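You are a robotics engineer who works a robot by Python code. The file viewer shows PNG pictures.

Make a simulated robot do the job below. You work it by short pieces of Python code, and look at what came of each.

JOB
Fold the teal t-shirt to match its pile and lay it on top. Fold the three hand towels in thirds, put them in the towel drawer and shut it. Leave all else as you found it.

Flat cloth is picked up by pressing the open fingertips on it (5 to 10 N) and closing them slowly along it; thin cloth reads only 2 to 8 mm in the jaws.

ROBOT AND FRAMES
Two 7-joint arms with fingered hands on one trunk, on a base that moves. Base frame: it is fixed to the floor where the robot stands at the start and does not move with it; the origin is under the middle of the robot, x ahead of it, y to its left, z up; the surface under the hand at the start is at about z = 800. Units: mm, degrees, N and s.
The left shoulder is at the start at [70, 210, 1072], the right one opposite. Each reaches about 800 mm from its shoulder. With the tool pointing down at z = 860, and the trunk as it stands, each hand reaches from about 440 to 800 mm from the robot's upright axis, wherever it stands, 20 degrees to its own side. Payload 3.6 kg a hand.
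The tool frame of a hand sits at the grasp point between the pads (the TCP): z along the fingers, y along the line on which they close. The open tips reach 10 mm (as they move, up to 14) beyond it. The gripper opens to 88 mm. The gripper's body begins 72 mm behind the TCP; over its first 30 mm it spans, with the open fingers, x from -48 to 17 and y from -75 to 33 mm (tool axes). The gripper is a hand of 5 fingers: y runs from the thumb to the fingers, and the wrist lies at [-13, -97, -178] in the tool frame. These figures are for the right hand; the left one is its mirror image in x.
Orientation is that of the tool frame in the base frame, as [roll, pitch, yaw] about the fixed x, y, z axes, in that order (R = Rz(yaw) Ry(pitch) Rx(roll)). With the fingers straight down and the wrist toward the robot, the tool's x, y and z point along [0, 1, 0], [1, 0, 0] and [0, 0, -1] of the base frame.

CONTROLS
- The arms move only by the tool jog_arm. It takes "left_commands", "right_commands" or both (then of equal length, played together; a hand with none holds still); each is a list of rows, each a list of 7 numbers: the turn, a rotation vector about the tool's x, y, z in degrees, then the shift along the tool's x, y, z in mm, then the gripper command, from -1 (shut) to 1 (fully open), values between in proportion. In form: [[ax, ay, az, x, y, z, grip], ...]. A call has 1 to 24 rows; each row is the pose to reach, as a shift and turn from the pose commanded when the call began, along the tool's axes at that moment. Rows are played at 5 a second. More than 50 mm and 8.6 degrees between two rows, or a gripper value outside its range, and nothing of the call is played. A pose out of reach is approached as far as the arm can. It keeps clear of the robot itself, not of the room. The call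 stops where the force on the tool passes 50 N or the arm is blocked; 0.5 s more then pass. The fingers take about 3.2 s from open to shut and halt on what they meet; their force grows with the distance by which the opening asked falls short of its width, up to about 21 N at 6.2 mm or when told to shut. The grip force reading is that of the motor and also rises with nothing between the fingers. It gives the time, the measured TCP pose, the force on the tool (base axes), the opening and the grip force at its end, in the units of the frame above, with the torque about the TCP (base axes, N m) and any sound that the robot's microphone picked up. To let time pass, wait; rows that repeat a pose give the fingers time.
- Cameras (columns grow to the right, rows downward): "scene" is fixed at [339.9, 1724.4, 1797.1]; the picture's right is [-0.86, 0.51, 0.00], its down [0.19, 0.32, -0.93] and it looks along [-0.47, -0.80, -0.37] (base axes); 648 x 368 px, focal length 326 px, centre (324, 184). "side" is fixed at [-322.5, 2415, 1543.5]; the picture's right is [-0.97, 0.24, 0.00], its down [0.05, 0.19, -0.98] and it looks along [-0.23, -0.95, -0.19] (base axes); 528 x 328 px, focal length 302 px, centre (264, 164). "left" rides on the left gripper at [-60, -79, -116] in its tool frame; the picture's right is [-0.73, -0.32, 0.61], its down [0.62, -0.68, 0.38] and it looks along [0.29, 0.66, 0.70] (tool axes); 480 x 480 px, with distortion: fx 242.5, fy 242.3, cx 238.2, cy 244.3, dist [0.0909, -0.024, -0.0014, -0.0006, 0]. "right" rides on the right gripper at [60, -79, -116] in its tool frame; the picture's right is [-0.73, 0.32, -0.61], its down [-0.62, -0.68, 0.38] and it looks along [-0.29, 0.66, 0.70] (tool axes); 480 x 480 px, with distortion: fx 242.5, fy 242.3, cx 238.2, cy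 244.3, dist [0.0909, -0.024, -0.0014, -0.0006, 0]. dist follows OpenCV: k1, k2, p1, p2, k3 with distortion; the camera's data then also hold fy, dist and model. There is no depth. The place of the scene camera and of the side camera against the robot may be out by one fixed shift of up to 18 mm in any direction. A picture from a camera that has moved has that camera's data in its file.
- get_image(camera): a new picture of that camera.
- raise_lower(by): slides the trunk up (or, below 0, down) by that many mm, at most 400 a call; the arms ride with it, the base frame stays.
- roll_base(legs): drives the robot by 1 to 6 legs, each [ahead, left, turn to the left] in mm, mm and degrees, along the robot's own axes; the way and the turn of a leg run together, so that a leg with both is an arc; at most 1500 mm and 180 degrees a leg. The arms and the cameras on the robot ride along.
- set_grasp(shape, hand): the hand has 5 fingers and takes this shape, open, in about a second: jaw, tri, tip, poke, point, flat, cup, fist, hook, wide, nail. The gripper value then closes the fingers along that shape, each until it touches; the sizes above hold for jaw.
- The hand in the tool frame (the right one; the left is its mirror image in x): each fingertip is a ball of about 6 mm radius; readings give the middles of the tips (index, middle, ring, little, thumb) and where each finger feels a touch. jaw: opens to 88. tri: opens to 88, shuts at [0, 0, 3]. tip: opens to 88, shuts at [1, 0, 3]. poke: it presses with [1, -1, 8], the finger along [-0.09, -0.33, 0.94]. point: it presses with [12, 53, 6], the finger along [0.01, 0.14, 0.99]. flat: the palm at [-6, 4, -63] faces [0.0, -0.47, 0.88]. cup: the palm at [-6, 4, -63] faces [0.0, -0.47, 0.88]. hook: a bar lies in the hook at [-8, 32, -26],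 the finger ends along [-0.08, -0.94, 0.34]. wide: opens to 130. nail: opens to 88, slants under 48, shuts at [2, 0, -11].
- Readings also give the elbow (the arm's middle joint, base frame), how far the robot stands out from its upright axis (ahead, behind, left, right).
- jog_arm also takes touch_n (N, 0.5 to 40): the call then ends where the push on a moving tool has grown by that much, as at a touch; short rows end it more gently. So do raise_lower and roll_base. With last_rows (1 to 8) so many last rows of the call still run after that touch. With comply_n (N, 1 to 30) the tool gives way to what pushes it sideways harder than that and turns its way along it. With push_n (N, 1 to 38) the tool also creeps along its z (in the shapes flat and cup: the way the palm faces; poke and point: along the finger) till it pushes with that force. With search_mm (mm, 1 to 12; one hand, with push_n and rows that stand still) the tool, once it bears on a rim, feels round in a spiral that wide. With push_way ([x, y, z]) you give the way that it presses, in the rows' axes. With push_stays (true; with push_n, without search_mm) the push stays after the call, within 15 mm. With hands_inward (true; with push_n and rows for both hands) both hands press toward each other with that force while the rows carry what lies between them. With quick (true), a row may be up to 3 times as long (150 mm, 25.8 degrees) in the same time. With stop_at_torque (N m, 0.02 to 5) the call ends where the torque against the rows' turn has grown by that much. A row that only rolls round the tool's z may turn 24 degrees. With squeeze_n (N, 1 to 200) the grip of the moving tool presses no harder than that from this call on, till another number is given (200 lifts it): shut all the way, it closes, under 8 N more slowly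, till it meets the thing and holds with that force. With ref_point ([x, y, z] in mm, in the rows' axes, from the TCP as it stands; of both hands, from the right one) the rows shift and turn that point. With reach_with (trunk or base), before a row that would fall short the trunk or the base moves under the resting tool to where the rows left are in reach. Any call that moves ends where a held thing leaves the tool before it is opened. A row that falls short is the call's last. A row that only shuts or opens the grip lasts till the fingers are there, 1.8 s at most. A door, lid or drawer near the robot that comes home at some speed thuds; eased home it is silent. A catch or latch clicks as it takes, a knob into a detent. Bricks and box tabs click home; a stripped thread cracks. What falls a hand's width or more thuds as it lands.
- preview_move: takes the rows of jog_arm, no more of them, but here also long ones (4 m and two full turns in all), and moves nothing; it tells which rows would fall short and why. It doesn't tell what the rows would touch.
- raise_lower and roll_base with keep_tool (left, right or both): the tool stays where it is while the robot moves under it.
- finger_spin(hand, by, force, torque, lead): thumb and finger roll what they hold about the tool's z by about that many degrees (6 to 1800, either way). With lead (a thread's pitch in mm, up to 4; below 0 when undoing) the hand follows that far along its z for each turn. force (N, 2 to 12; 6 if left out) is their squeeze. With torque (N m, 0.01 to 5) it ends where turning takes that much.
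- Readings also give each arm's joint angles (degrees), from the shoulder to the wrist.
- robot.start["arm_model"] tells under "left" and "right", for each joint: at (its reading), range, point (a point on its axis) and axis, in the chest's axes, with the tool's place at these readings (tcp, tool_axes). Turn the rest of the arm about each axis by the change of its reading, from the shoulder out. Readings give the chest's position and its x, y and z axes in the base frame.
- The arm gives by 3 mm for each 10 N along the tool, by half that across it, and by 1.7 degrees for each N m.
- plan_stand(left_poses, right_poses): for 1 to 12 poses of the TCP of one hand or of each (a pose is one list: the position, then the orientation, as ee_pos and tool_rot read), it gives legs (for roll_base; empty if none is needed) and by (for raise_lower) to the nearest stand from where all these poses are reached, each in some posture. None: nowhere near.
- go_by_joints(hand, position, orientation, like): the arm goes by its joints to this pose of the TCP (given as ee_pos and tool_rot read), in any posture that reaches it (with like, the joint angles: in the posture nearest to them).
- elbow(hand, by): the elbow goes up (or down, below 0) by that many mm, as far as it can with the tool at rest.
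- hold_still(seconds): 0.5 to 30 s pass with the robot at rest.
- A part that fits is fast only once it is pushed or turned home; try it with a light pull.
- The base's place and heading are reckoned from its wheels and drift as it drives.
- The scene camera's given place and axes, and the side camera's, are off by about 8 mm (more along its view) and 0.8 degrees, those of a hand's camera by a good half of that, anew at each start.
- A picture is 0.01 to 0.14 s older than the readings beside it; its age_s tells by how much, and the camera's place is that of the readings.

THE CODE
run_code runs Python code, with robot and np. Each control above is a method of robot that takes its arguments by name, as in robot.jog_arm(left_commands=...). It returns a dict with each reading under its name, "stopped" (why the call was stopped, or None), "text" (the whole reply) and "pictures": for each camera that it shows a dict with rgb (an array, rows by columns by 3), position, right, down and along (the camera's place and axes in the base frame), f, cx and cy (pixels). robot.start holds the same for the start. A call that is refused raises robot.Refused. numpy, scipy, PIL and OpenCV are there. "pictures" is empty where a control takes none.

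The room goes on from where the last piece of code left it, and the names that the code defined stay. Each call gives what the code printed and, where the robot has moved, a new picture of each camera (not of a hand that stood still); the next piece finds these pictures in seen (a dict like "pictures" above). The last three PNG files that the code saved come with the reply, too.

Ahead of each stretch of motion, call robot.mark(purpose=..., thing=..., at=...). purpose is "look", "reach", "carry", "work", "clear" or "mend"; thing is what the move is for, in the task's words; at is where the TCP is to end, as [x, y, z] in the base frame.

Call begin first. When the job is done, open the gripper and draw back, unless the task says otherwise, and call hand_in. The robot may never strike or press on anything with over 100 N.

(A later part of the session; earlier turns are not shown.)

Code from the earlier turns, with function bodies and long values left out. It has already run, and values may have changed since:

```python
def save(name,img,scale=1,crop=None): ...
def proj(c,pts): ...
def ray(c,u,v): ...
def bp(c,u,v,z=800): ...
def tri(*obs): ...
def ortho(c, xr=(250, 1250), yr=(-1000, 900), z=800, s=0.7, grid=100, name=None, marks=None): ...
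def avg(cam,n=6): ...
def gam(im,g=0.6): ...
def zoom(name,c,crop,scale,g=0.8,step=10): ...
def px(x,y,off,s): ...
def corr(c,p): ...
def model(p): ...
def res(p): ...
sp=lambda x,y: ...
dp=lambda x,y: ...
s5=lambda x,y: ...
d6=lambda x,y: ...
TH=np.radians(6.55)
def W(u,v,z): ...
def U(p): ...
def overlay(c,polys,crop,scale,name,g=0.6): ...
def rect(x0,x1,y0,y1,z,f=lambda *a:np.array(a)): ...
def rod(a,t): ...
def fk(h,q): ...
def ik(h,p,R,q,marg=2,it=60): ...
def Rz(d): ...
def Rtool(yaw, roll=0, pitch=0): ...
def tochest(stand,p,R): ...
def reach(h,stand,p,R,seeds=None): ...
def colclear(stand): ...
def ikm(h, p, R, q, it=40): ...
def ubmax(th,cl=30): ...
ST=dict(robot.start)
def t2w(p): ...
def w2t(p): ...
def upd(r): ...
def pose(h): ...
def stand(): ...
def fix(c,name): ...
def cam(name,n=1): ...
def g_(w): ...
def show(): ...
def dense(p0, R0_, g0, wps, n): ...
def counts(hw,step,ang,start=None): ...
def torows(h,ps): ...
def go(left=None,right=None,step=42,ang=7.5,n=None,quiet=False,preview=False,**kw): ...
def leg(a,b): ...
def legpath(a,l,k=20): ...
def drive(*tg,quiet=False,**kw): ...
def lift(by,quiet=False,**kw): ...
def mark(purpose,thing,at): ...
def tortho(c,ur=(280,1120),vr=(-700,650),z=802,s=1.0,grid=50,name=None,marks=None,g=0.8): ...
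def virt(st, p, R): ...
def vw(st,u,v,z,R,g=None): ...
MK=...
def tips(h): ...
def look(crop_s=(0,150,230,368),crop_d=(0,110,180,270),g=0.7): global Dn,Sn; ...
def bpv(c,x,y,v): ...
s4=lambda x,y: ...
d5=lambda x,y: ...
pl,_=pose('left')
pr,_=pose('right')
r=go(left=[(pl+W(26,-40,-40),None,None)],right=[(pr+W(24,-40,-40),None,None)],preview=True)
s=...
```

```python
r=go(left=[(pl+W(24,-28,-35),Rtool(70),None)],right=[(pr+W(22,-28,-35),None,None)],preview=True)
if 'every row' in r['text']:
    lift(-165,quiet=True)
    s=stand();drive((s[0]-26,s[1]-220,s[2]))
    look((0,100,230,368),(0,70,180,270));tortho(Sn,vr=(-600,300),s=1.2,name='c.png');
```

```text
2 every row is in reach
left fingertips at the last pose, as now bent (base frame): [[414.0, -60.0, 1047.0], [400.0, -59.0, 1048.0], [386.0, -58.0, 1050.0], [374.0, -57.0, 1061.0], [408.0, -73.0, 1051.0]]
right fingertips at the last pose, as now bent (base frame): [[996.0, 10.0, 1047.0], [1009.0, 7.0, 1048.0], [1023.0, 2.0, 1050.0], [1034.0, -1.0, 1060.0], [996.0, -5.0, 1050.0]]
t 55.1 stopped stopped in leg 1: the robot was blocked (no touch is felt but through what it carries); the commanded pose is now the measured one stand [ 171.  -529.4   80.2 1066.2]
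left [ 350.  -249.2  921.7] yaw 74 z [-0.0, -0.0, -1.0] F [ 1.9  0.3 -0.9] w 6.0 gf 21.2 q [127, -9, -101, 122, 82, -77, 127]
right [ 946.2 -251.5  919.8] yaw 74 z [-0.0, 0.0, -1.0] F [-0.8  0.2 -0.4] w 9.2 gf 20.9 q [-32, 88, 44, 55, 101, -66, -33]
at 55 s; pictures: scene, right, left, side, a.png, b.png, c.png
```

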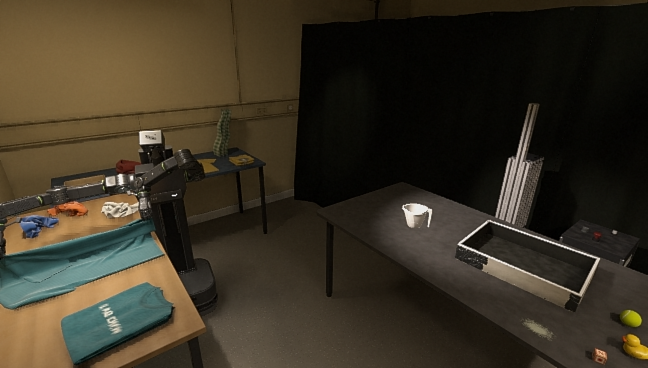

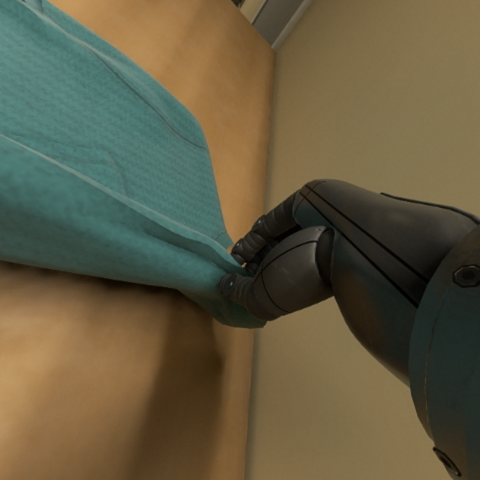

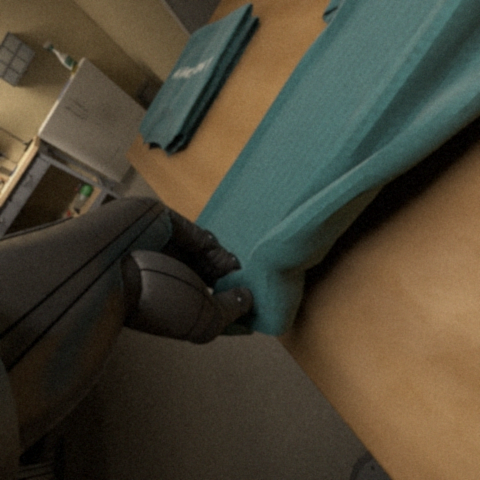

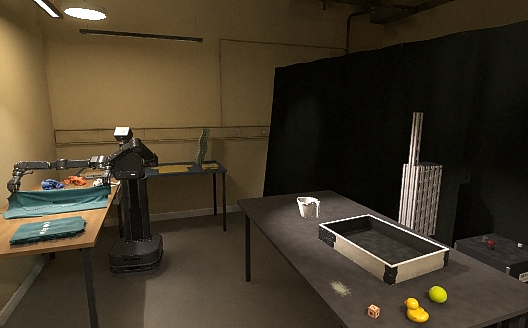

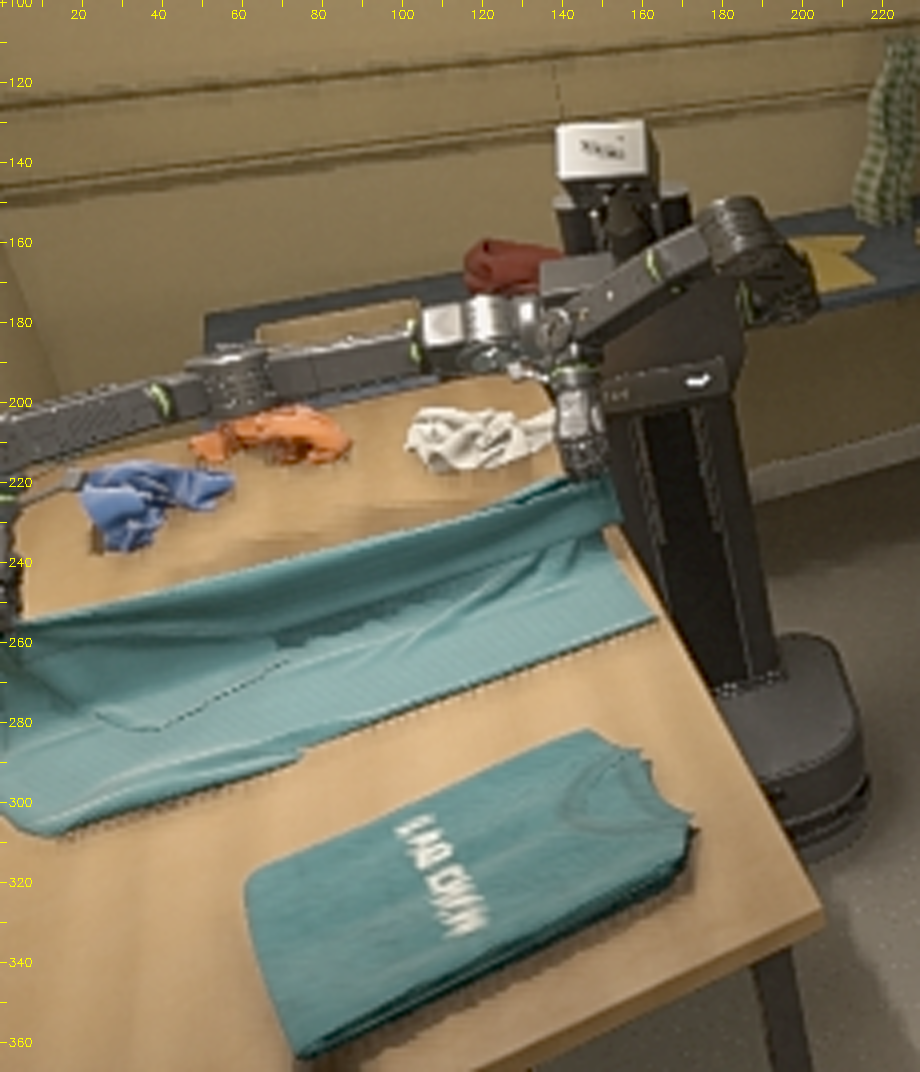

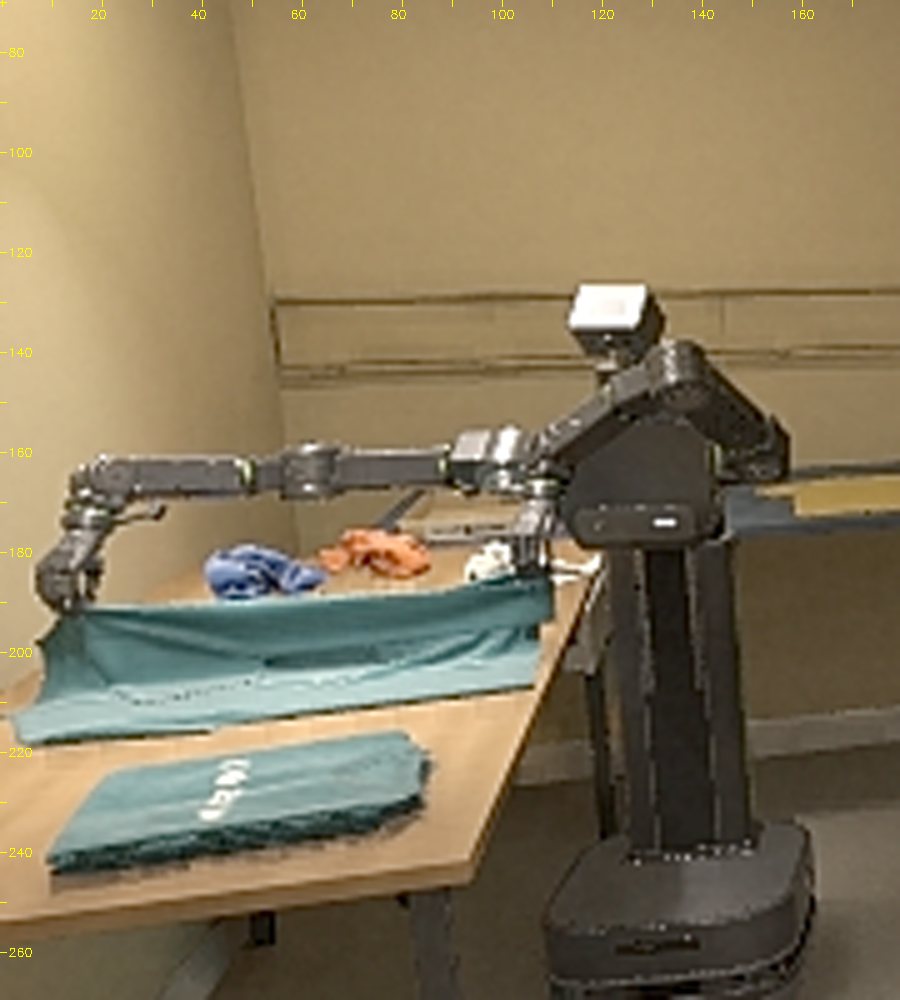

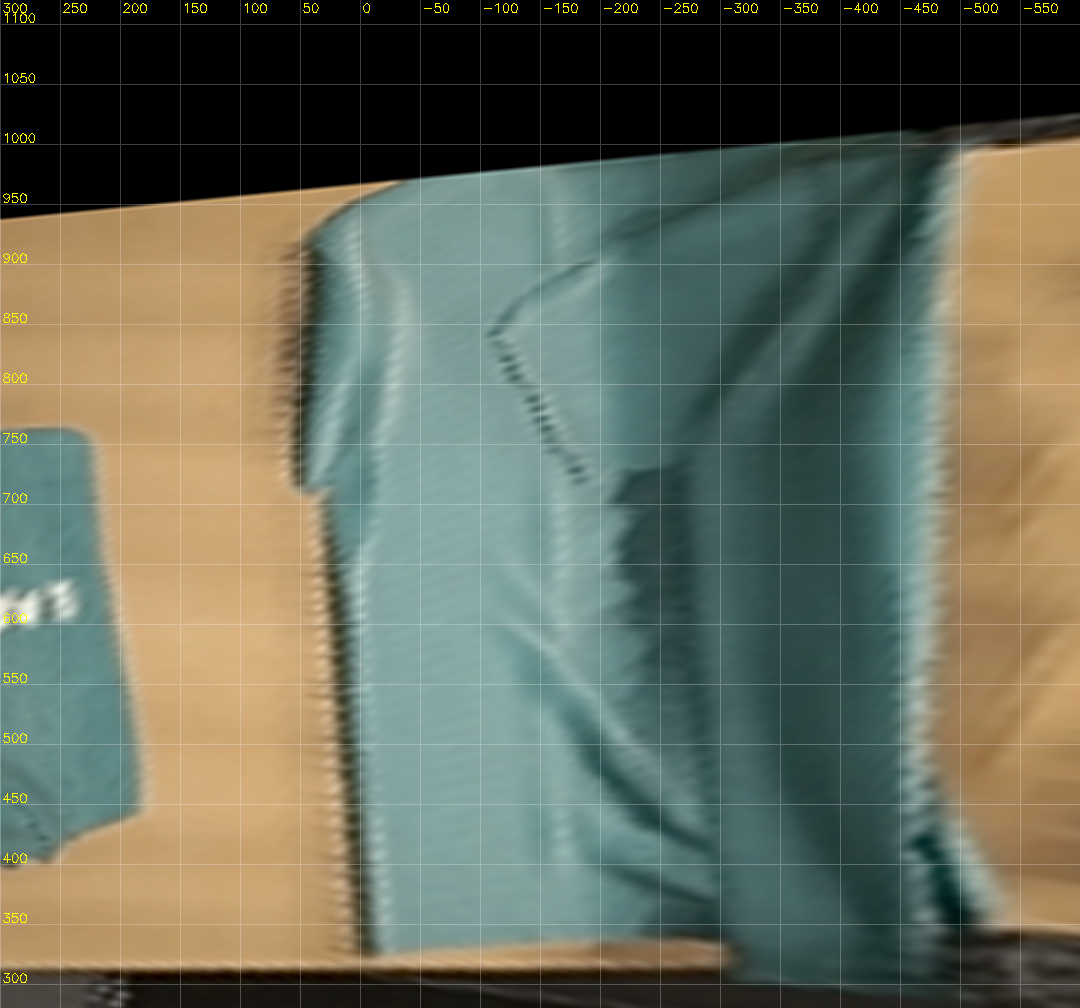

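```python
print(ST['text'])
def robpolys():
    s=stand();M=Rz(s[2]+np.degrees(TH));o=W(s[0],s[1],0);f=lambda x,y,z:o+M@np.array([x,y,z])
    ang=np.radians(np.arange(0,361,10));sq=lambda z:[f(*(130*np.sign([np.cos(a+1e-3),np.sin(a+1e-3)])+100*np.array([np.cos(a),np.sin(a)])),z) for a in ang]
    return [sq(240),rect(-160,-60,-70,70,865,f),rect(-160,-60,-70,70,240,f),rect(-40,110,-100,100,s[3]-150,f),[W(312,-716,700),W(275,-716,700),W(275,-857,700),W(312,-857,700)]]+[[t] for h in('left','right') for t in tips(h)[[0,4]]]
overlay(Sn,robpolys(),(100,130,260,340),5,'a.png');overlay(Dn,robpolys(),(0,130,200,300),6,'b.png')
L1=cam('left',2);R1=cam('right',1)
tortho(L1,ur=(250,900),vr=(-400,650),s=1.1,name='c.png',marks=MK[-10:]);
```

```text
t: 55.1
left_ee_pos: [379.8, -213.3, 921.7]
left_tool_rot: [-180.0, 0.0, 170.2]
left_force: [1.9, 0.5, -0.9]
left_moment: [0.01, 0.08, 0.03]
left_gripper_width: 6.0
left_gripper_force: 21.2
left_shape: jaw
left_fingertips: [[-4.3, 10.5, 3.9], [9.8, 9.2, 2.7], [23.1, 5.9, 0.7], [34.0, 5.2, -10.1], [-2.6, -3.0, -0.8]]
left_joint angles: [127.2, -9.1, -101.2, 121.8, 81.6, -77.3, 126.8]
left_elbow: [120.0, -192.0, 1242.0]
right_ee_pos: [972.4, -147.5, 919.8]
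right_tool_rot: [-180.0, -0.1, 170.4]
right_force: [-0.8, 0.1, -0.4]
right_moment: [-0.03, 0.04, 0.04]
right_gripper_width: 9.2
right_gripper_force: 20.9
right_shape: jaw
right_fingertips: [[4.6, 12.3, 2.4], [-9.7, 10.7, 2.5], [-23.8, 8.1, -0.2], [-35.3, 6.7, -10.1], [1.9, -3.6, 0.4]]
right_joint angles: [-32.0, 87.8, 43.5, 55.1, 101.4, -66.5, -33.4]
right_elbow: [757.0, -449.0, 1062.0]
trunk travel left (down, up): [-602.0, 338.0]
robot x, y, heading: [233.9, -512.1, 86.8]
stands out: [450.0, 270.0, 270.0, 770.0]
chest position: [238.2, -508.7, 1066.2]
chest axes: [[0.059, 0.9983, -0.002], [-0.9983, 0.059, 0.0027], [0.0028, 0.0018, 1.0]]
stops so far: 2
stopped in leg 1: the robot was blocked (no touch is felt but through what it carries); the commanded pose is now the measured one
at 55 s; pictures: a.png, b.png, c.png
```

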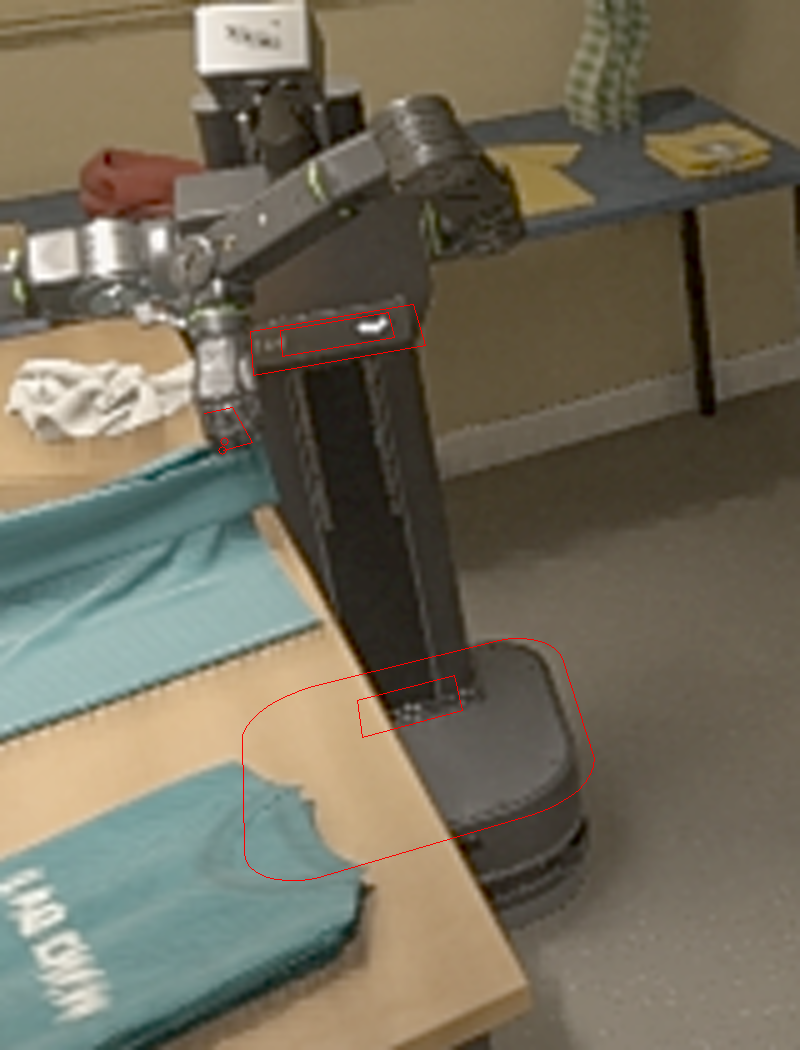

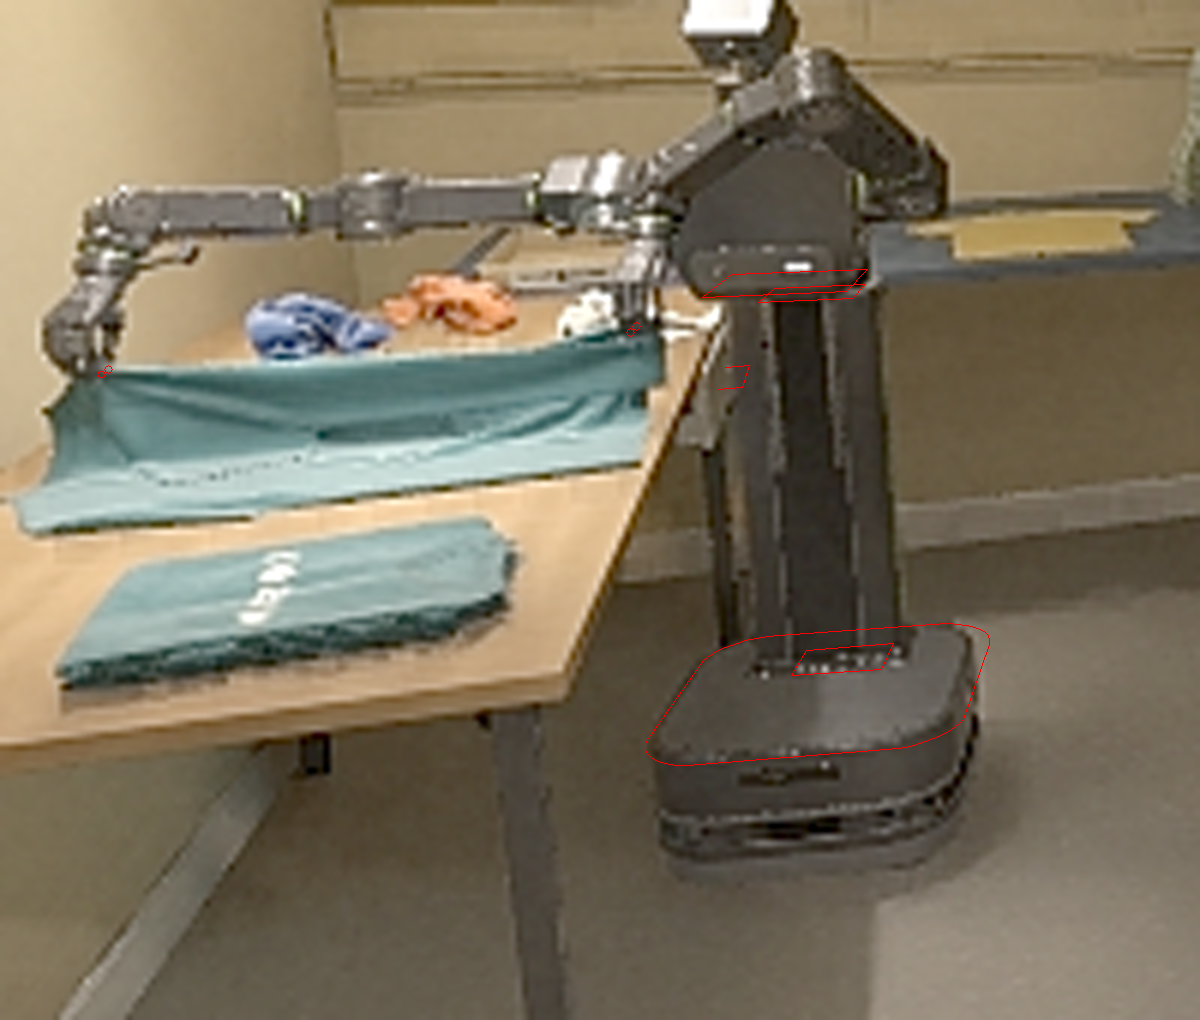

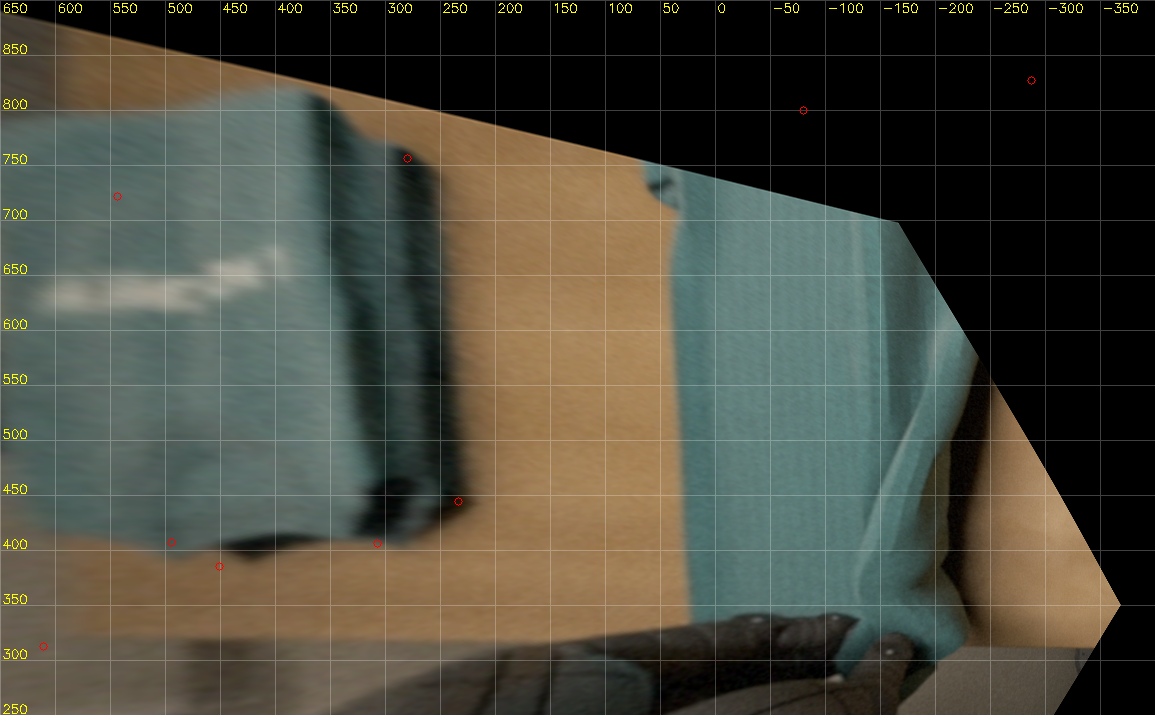

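```python
def colclear(stand):
    ub,vb,th=stand[:3];M=Rz(th)[:2,:2];c=np.array([[x,y] for x in np.linspace(-165,-55,12) for y in(-110,110)])@M.T+[ub,vb]
    d=312-c[:,0].max()
    dh=np.hypot(np.maximum(0,272-c[:,0]),np.maximum(0,np.abs(c[:,1]+786)-72)).min()
    return round(d),round(dh)
s=stand();st2=(166,-582,62,1066);st3=(166,-582,62,1016)
print([colclear(a) for a in legpath(s,leg(s,st2),6)])
cur=tuple(s)
go(left=[vw(cur,360,-277,897,Rtool(66)),vw(st2,360,-277,897,Rtool(66)),vw(st3,368,-345,824,Rtool(62))],right=[vw(cur,956,-275,897,Rtool(58)),vw(st2,956,-275,897,Rtool(58)),vw(st3,963,-328,824,Rtool(62))],preview=True);
```

```text
[(42, 21), (46, 27), (50, 33), (55, 37), (61, 41), (67, 44), (75, 46)]
13 every row is in reach
left fingertips at the last pose, as now bent (base frame): [[322.0, -201.0, 870.0], [309.0, -202.0, 871.0], [295.0, -204.0, 873.0], [283.0, -205.0, 884.0], [320.0, -215.0, 874.0]]
right fingertips at the last pose, as now bent (base frame): [[847.0, 65.0, 871.0], [861.0, 63.0, 872.0], [875.0, 59.0, 874.0], [887.0, 57.0, 884.0], [849.0, 49.0, 874.0]]
at 55 s; pictures: scene, side
```

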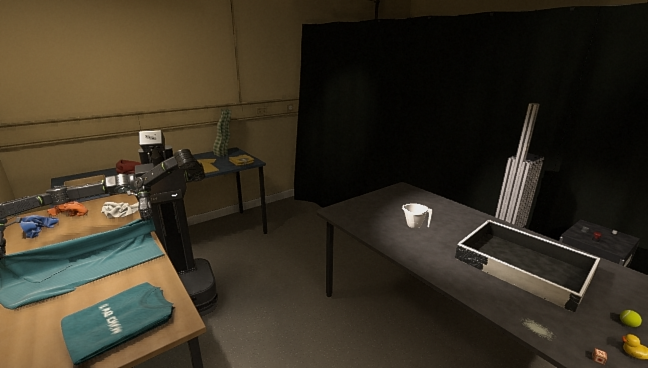

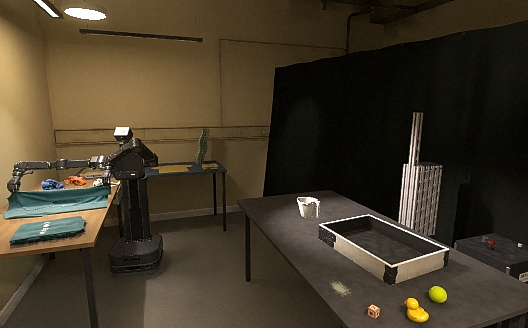

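```python
mark('work','teal t-shirt',W(963,-328,824))
go(left=[(W(360,-275,900),Rtool(66),None)],right=[(W(956,-275,900),Rtool(58),None)],n=[3],quiet=True)
r=drive(st2[:3],keep_tool='both')
look((0,100,230,368),(0,70,180,270))
```

```text
t 60.3 stopped None stand [ 165.1 -581.1   61.7 1065.9]
left [ 360.5 -274.9  899.9] yaw 66 z [-0.0, -0.0, -1.0] F [ 1.9  0.1 -0.3] w 6.0 gf 21.2 q [124, 7, -112, 132, 75, -78, 130]
right [ 955.7 -277.5  900.3] yaw 58 z [0.0, -0.0, -1.0] F [-1.1 -0.6 -0.4] w 9.0 gf 20.9 q [-65, 135, 18, 40, 163, -41, -31]
at 60 s; pictures: scene, right, left, side, a.png, b.png
```

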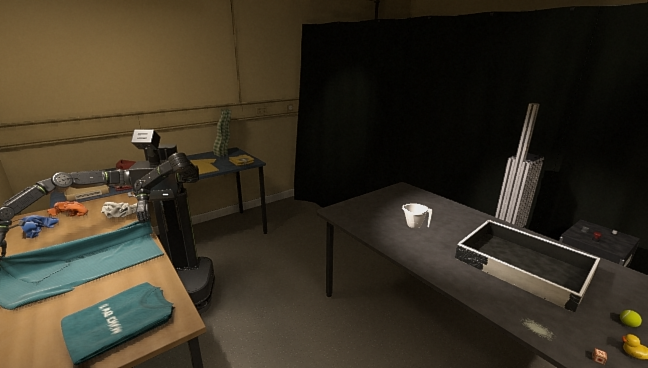

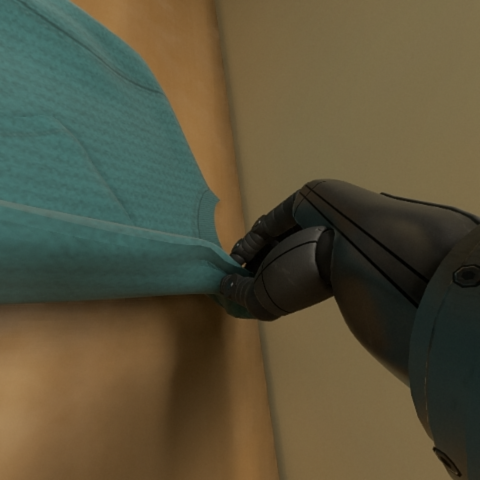

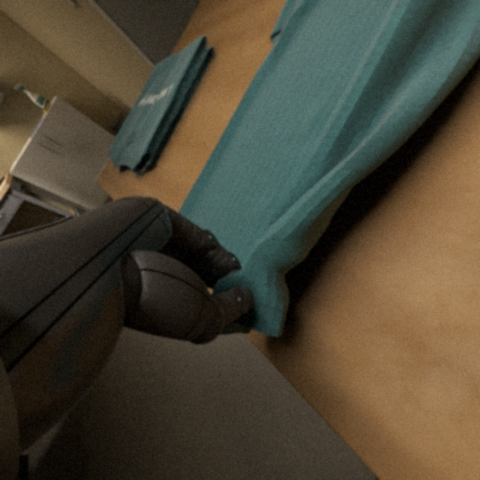

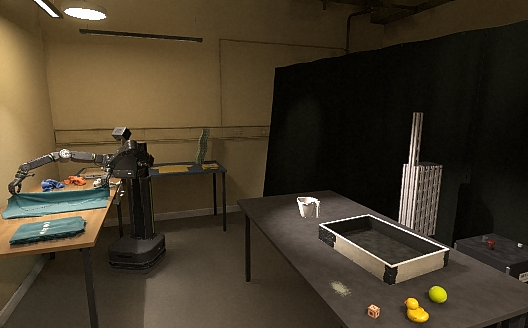

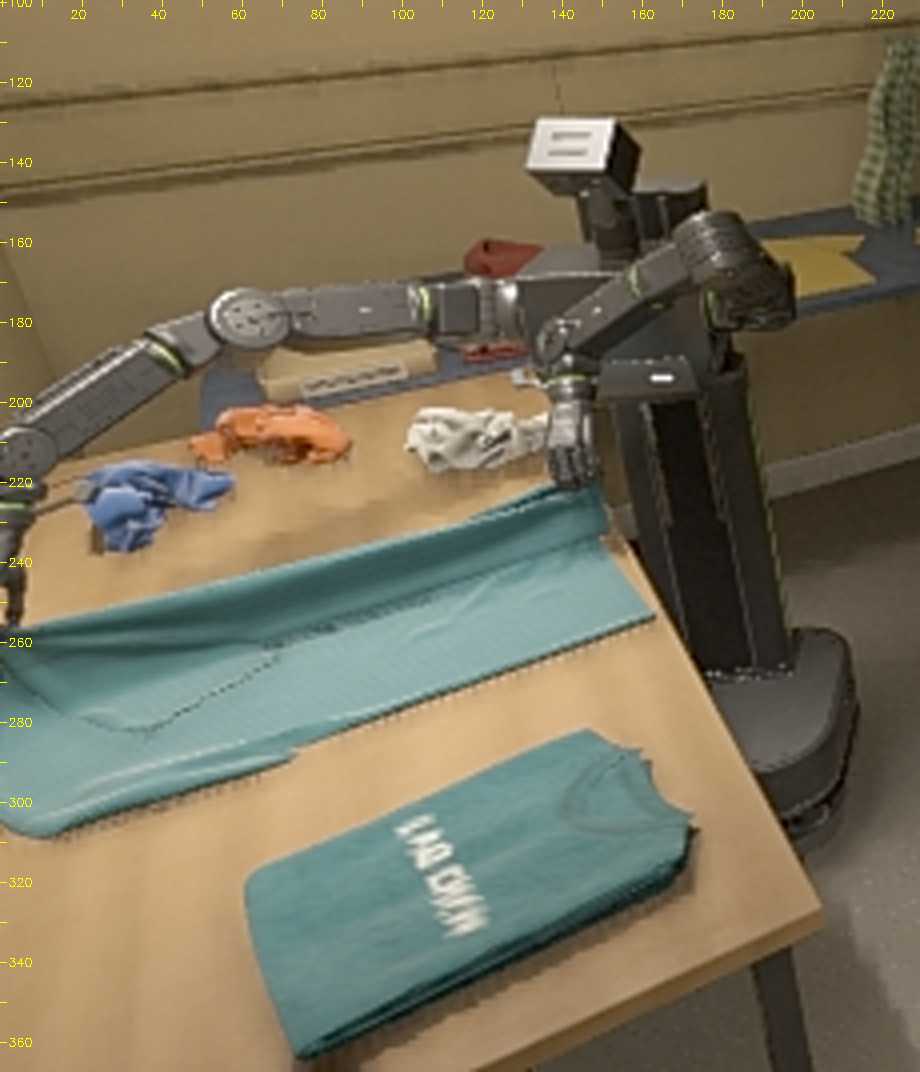

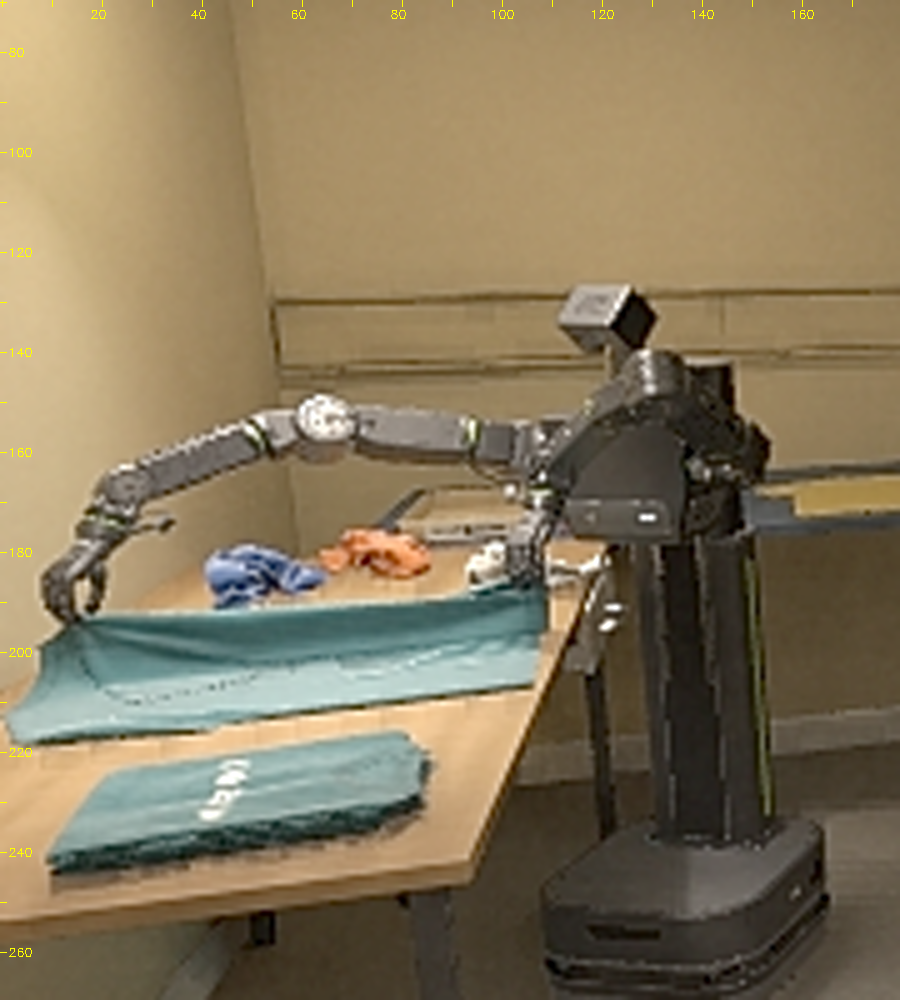

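```python
lift(-48,quiet=True)
go(left=[(W(366,-322,848),None,None),(W(368,-347,822),Rtool(62),None)],right=[(W(961,-312,848),None,None),(W(963,-333,822),Rtool(62),None)],n=[3,3])
look((0,150,230,368),(0,110,180,270));tortho(Sn,vr=(-600,300),z=806,s=1.2,name='c.png',marks=[U(pose('left')[0]),U(pose('right')[0])]);
```

```text
t 63.3 stopped None stand [ 165.1 -581.    61.7 1017.4]
left [ 368.  -347.   820.7] yaw 62 z [0.0, -0.0, -1.0] F [ 1.1  0.3 -0.1] w 5.9 gf 21.1 q [122, -6, -109, 133, 74, -80, 142]
right [ 962.7 -333.   821.7] yaw 62 z [0.0, -0.0, -1.0] F [-1.1  0.5  0.7] w 9.0 gf 21.0 q [-65, 124, 26, 46, 154, -40, -38]
at 63 s; pictures: scene, right, left, side, a.png, b.png, c.png
```

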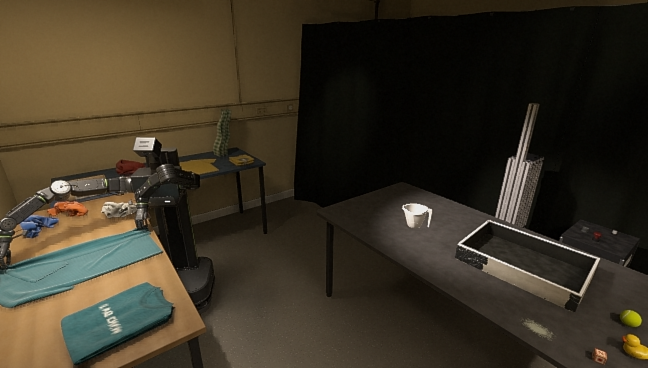

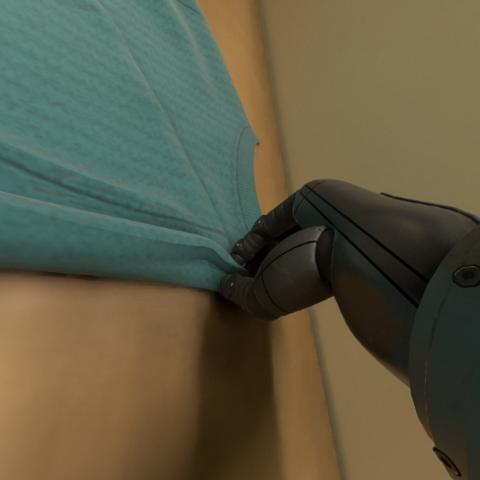

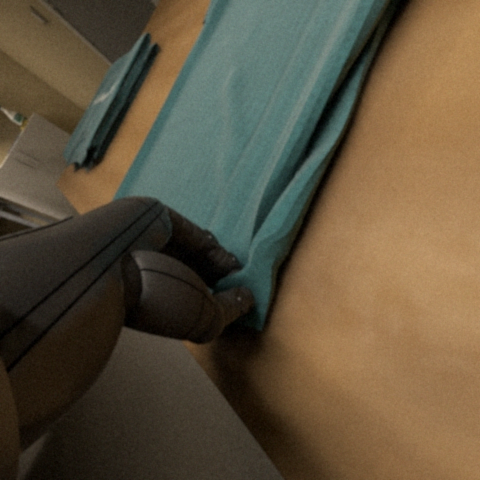

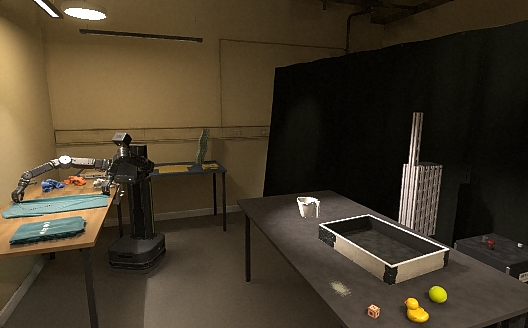

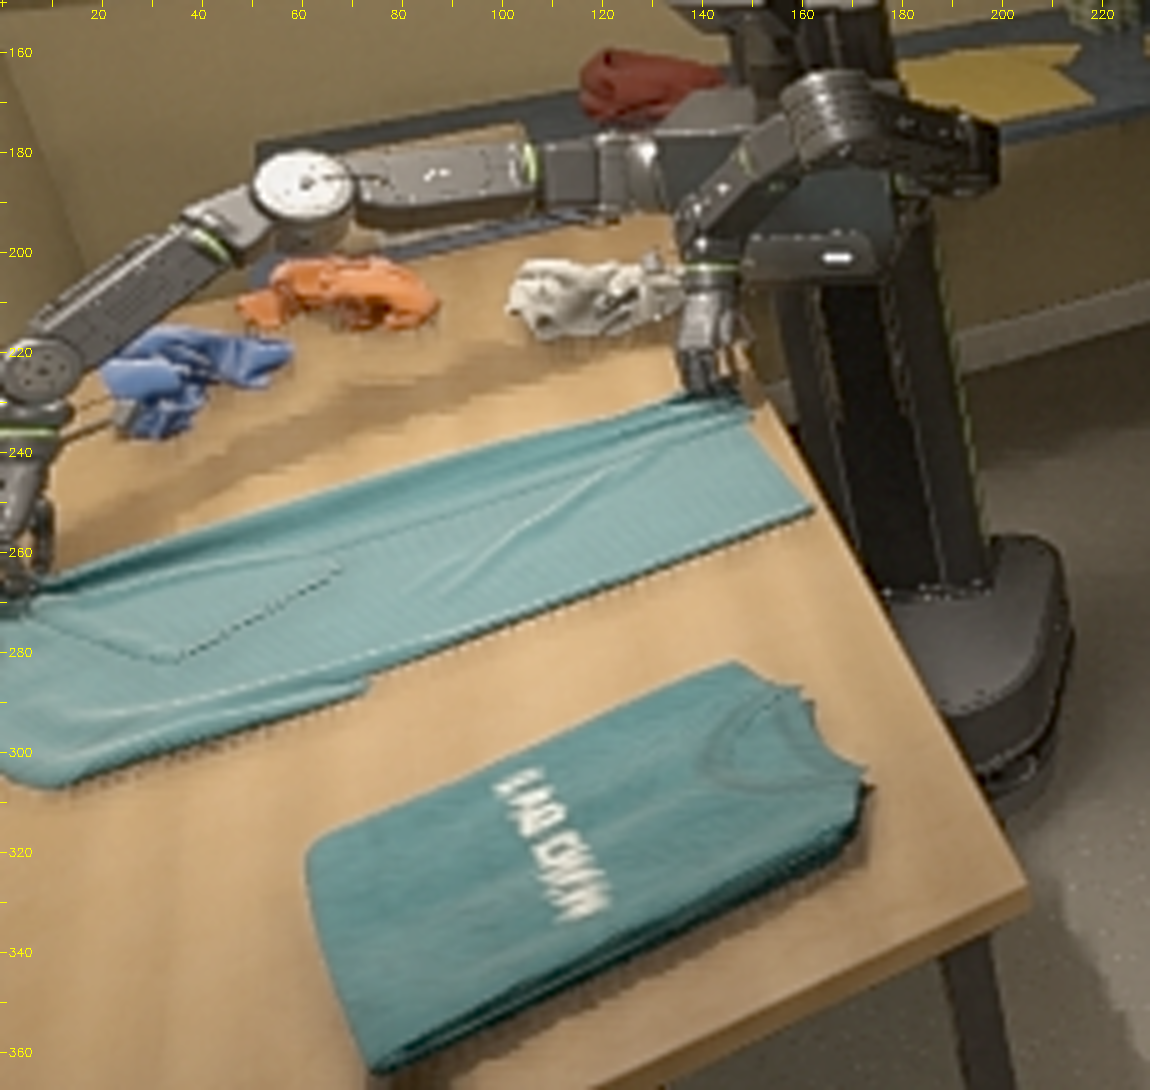

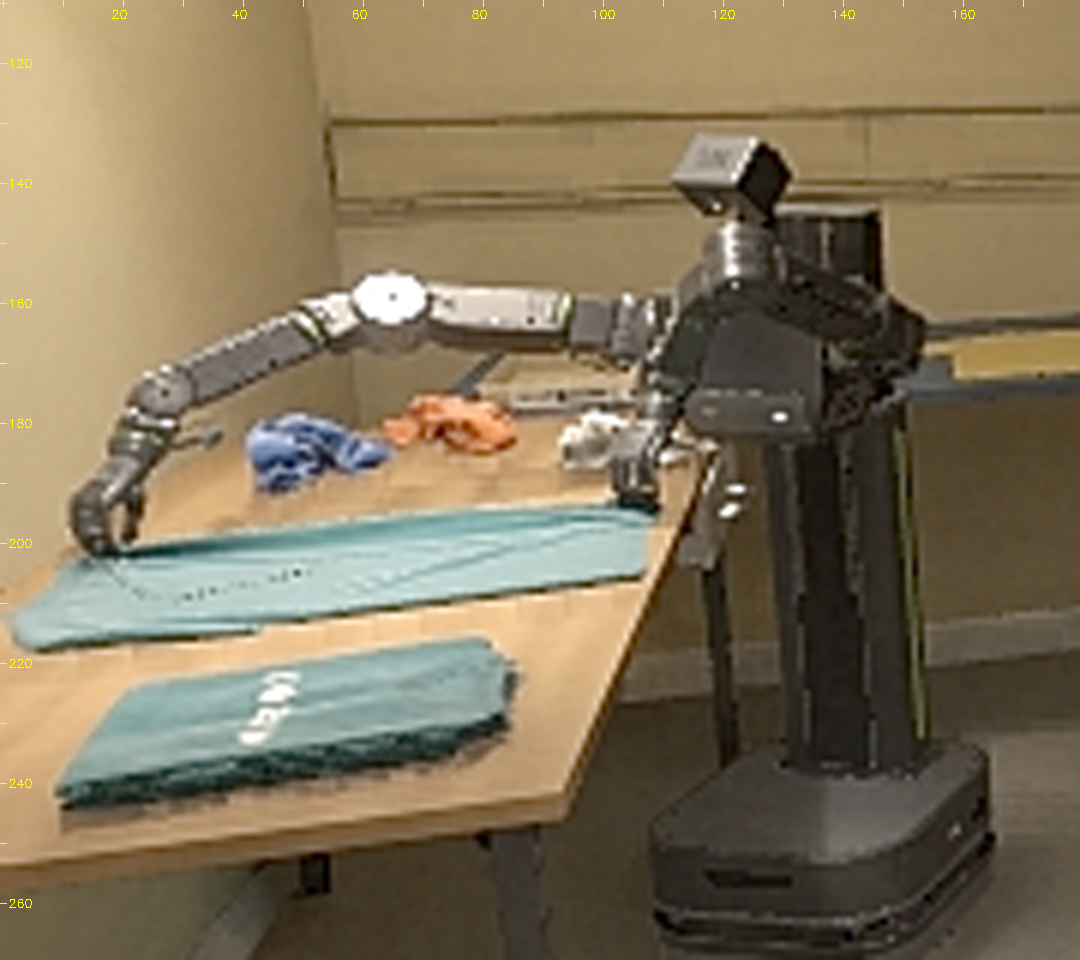

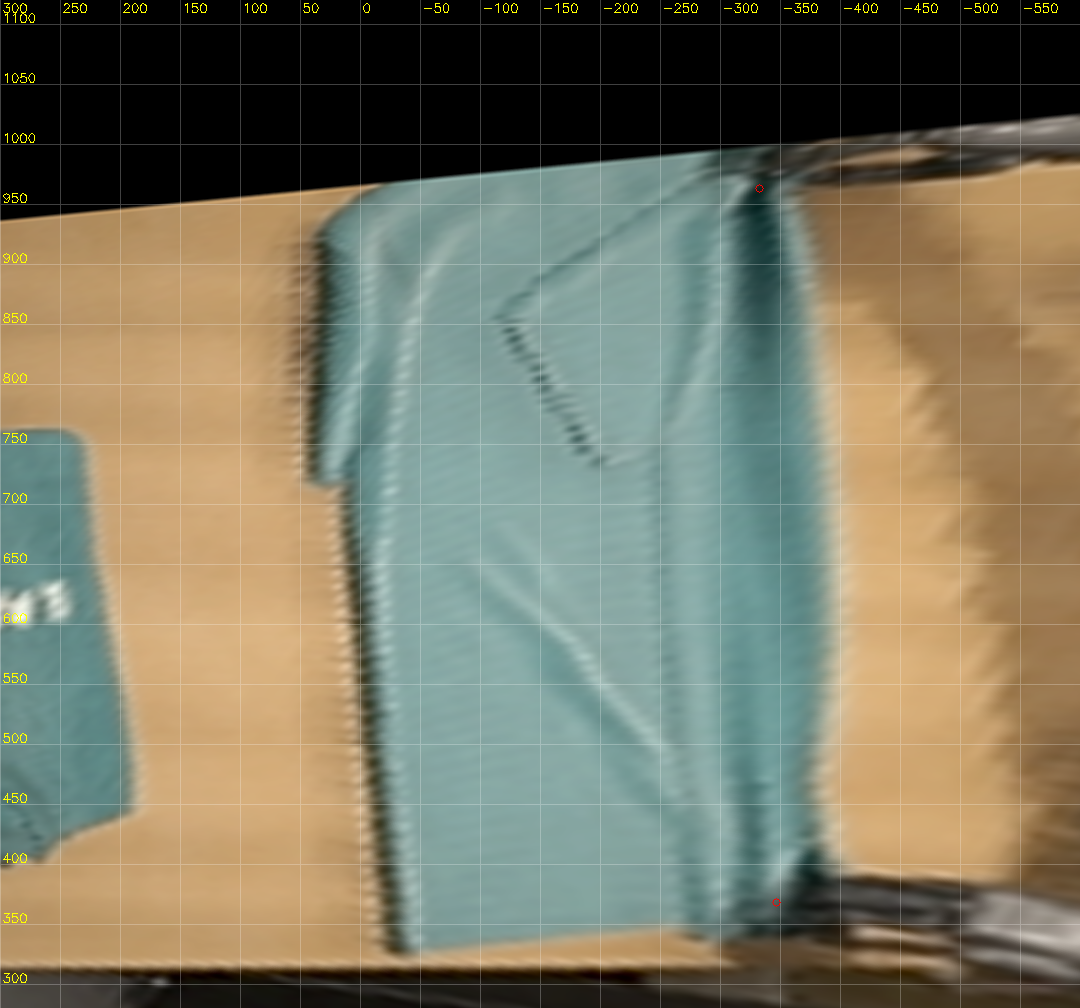

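```python
mark('clear','teal t-shirt',W(900,-290,920))
go(left=[(None,None,g_(42))],right=[(None,None,g_(42))],n=[1],quiet=True)
go(left=[(W(368,-347,865),None,g_(50)),(W(372,-250,930),Rtool(62),g_(60))],right=[(W(961,-333,865),None,g_(50)),(W(895,-250,930),Rtool(62),g_(60))],n=[2,3])
look((0,150,230,368),(0,110,180,270));tortho(Sn,vr=(-600,300),z=806,s=1.2,name='c.png');
```

```text
t 66.4 stopped None stand [ 165.2 -581.1   61.7 1018.3]
left [ 371.9 -249.4  930.6] yaw 62 z [-0.0, -0.0, -1.0] F [ 0.3 -0.1 -0.1] w 60.1 gf 0.0 q [139, 13, -112, 126, 88, -67, 112]
right [ 894.9 -250.1  930.8] yaw 62 z [-0.0, 0.0, -1.0] F [ 0.   0.3 -0.2] w 58.6 gf 0.0 q [-49, 134, 24, 56, 140, -44, -14]
at 66 s; pictures: scene, right, left, side, a.png, b.png, c.png
```

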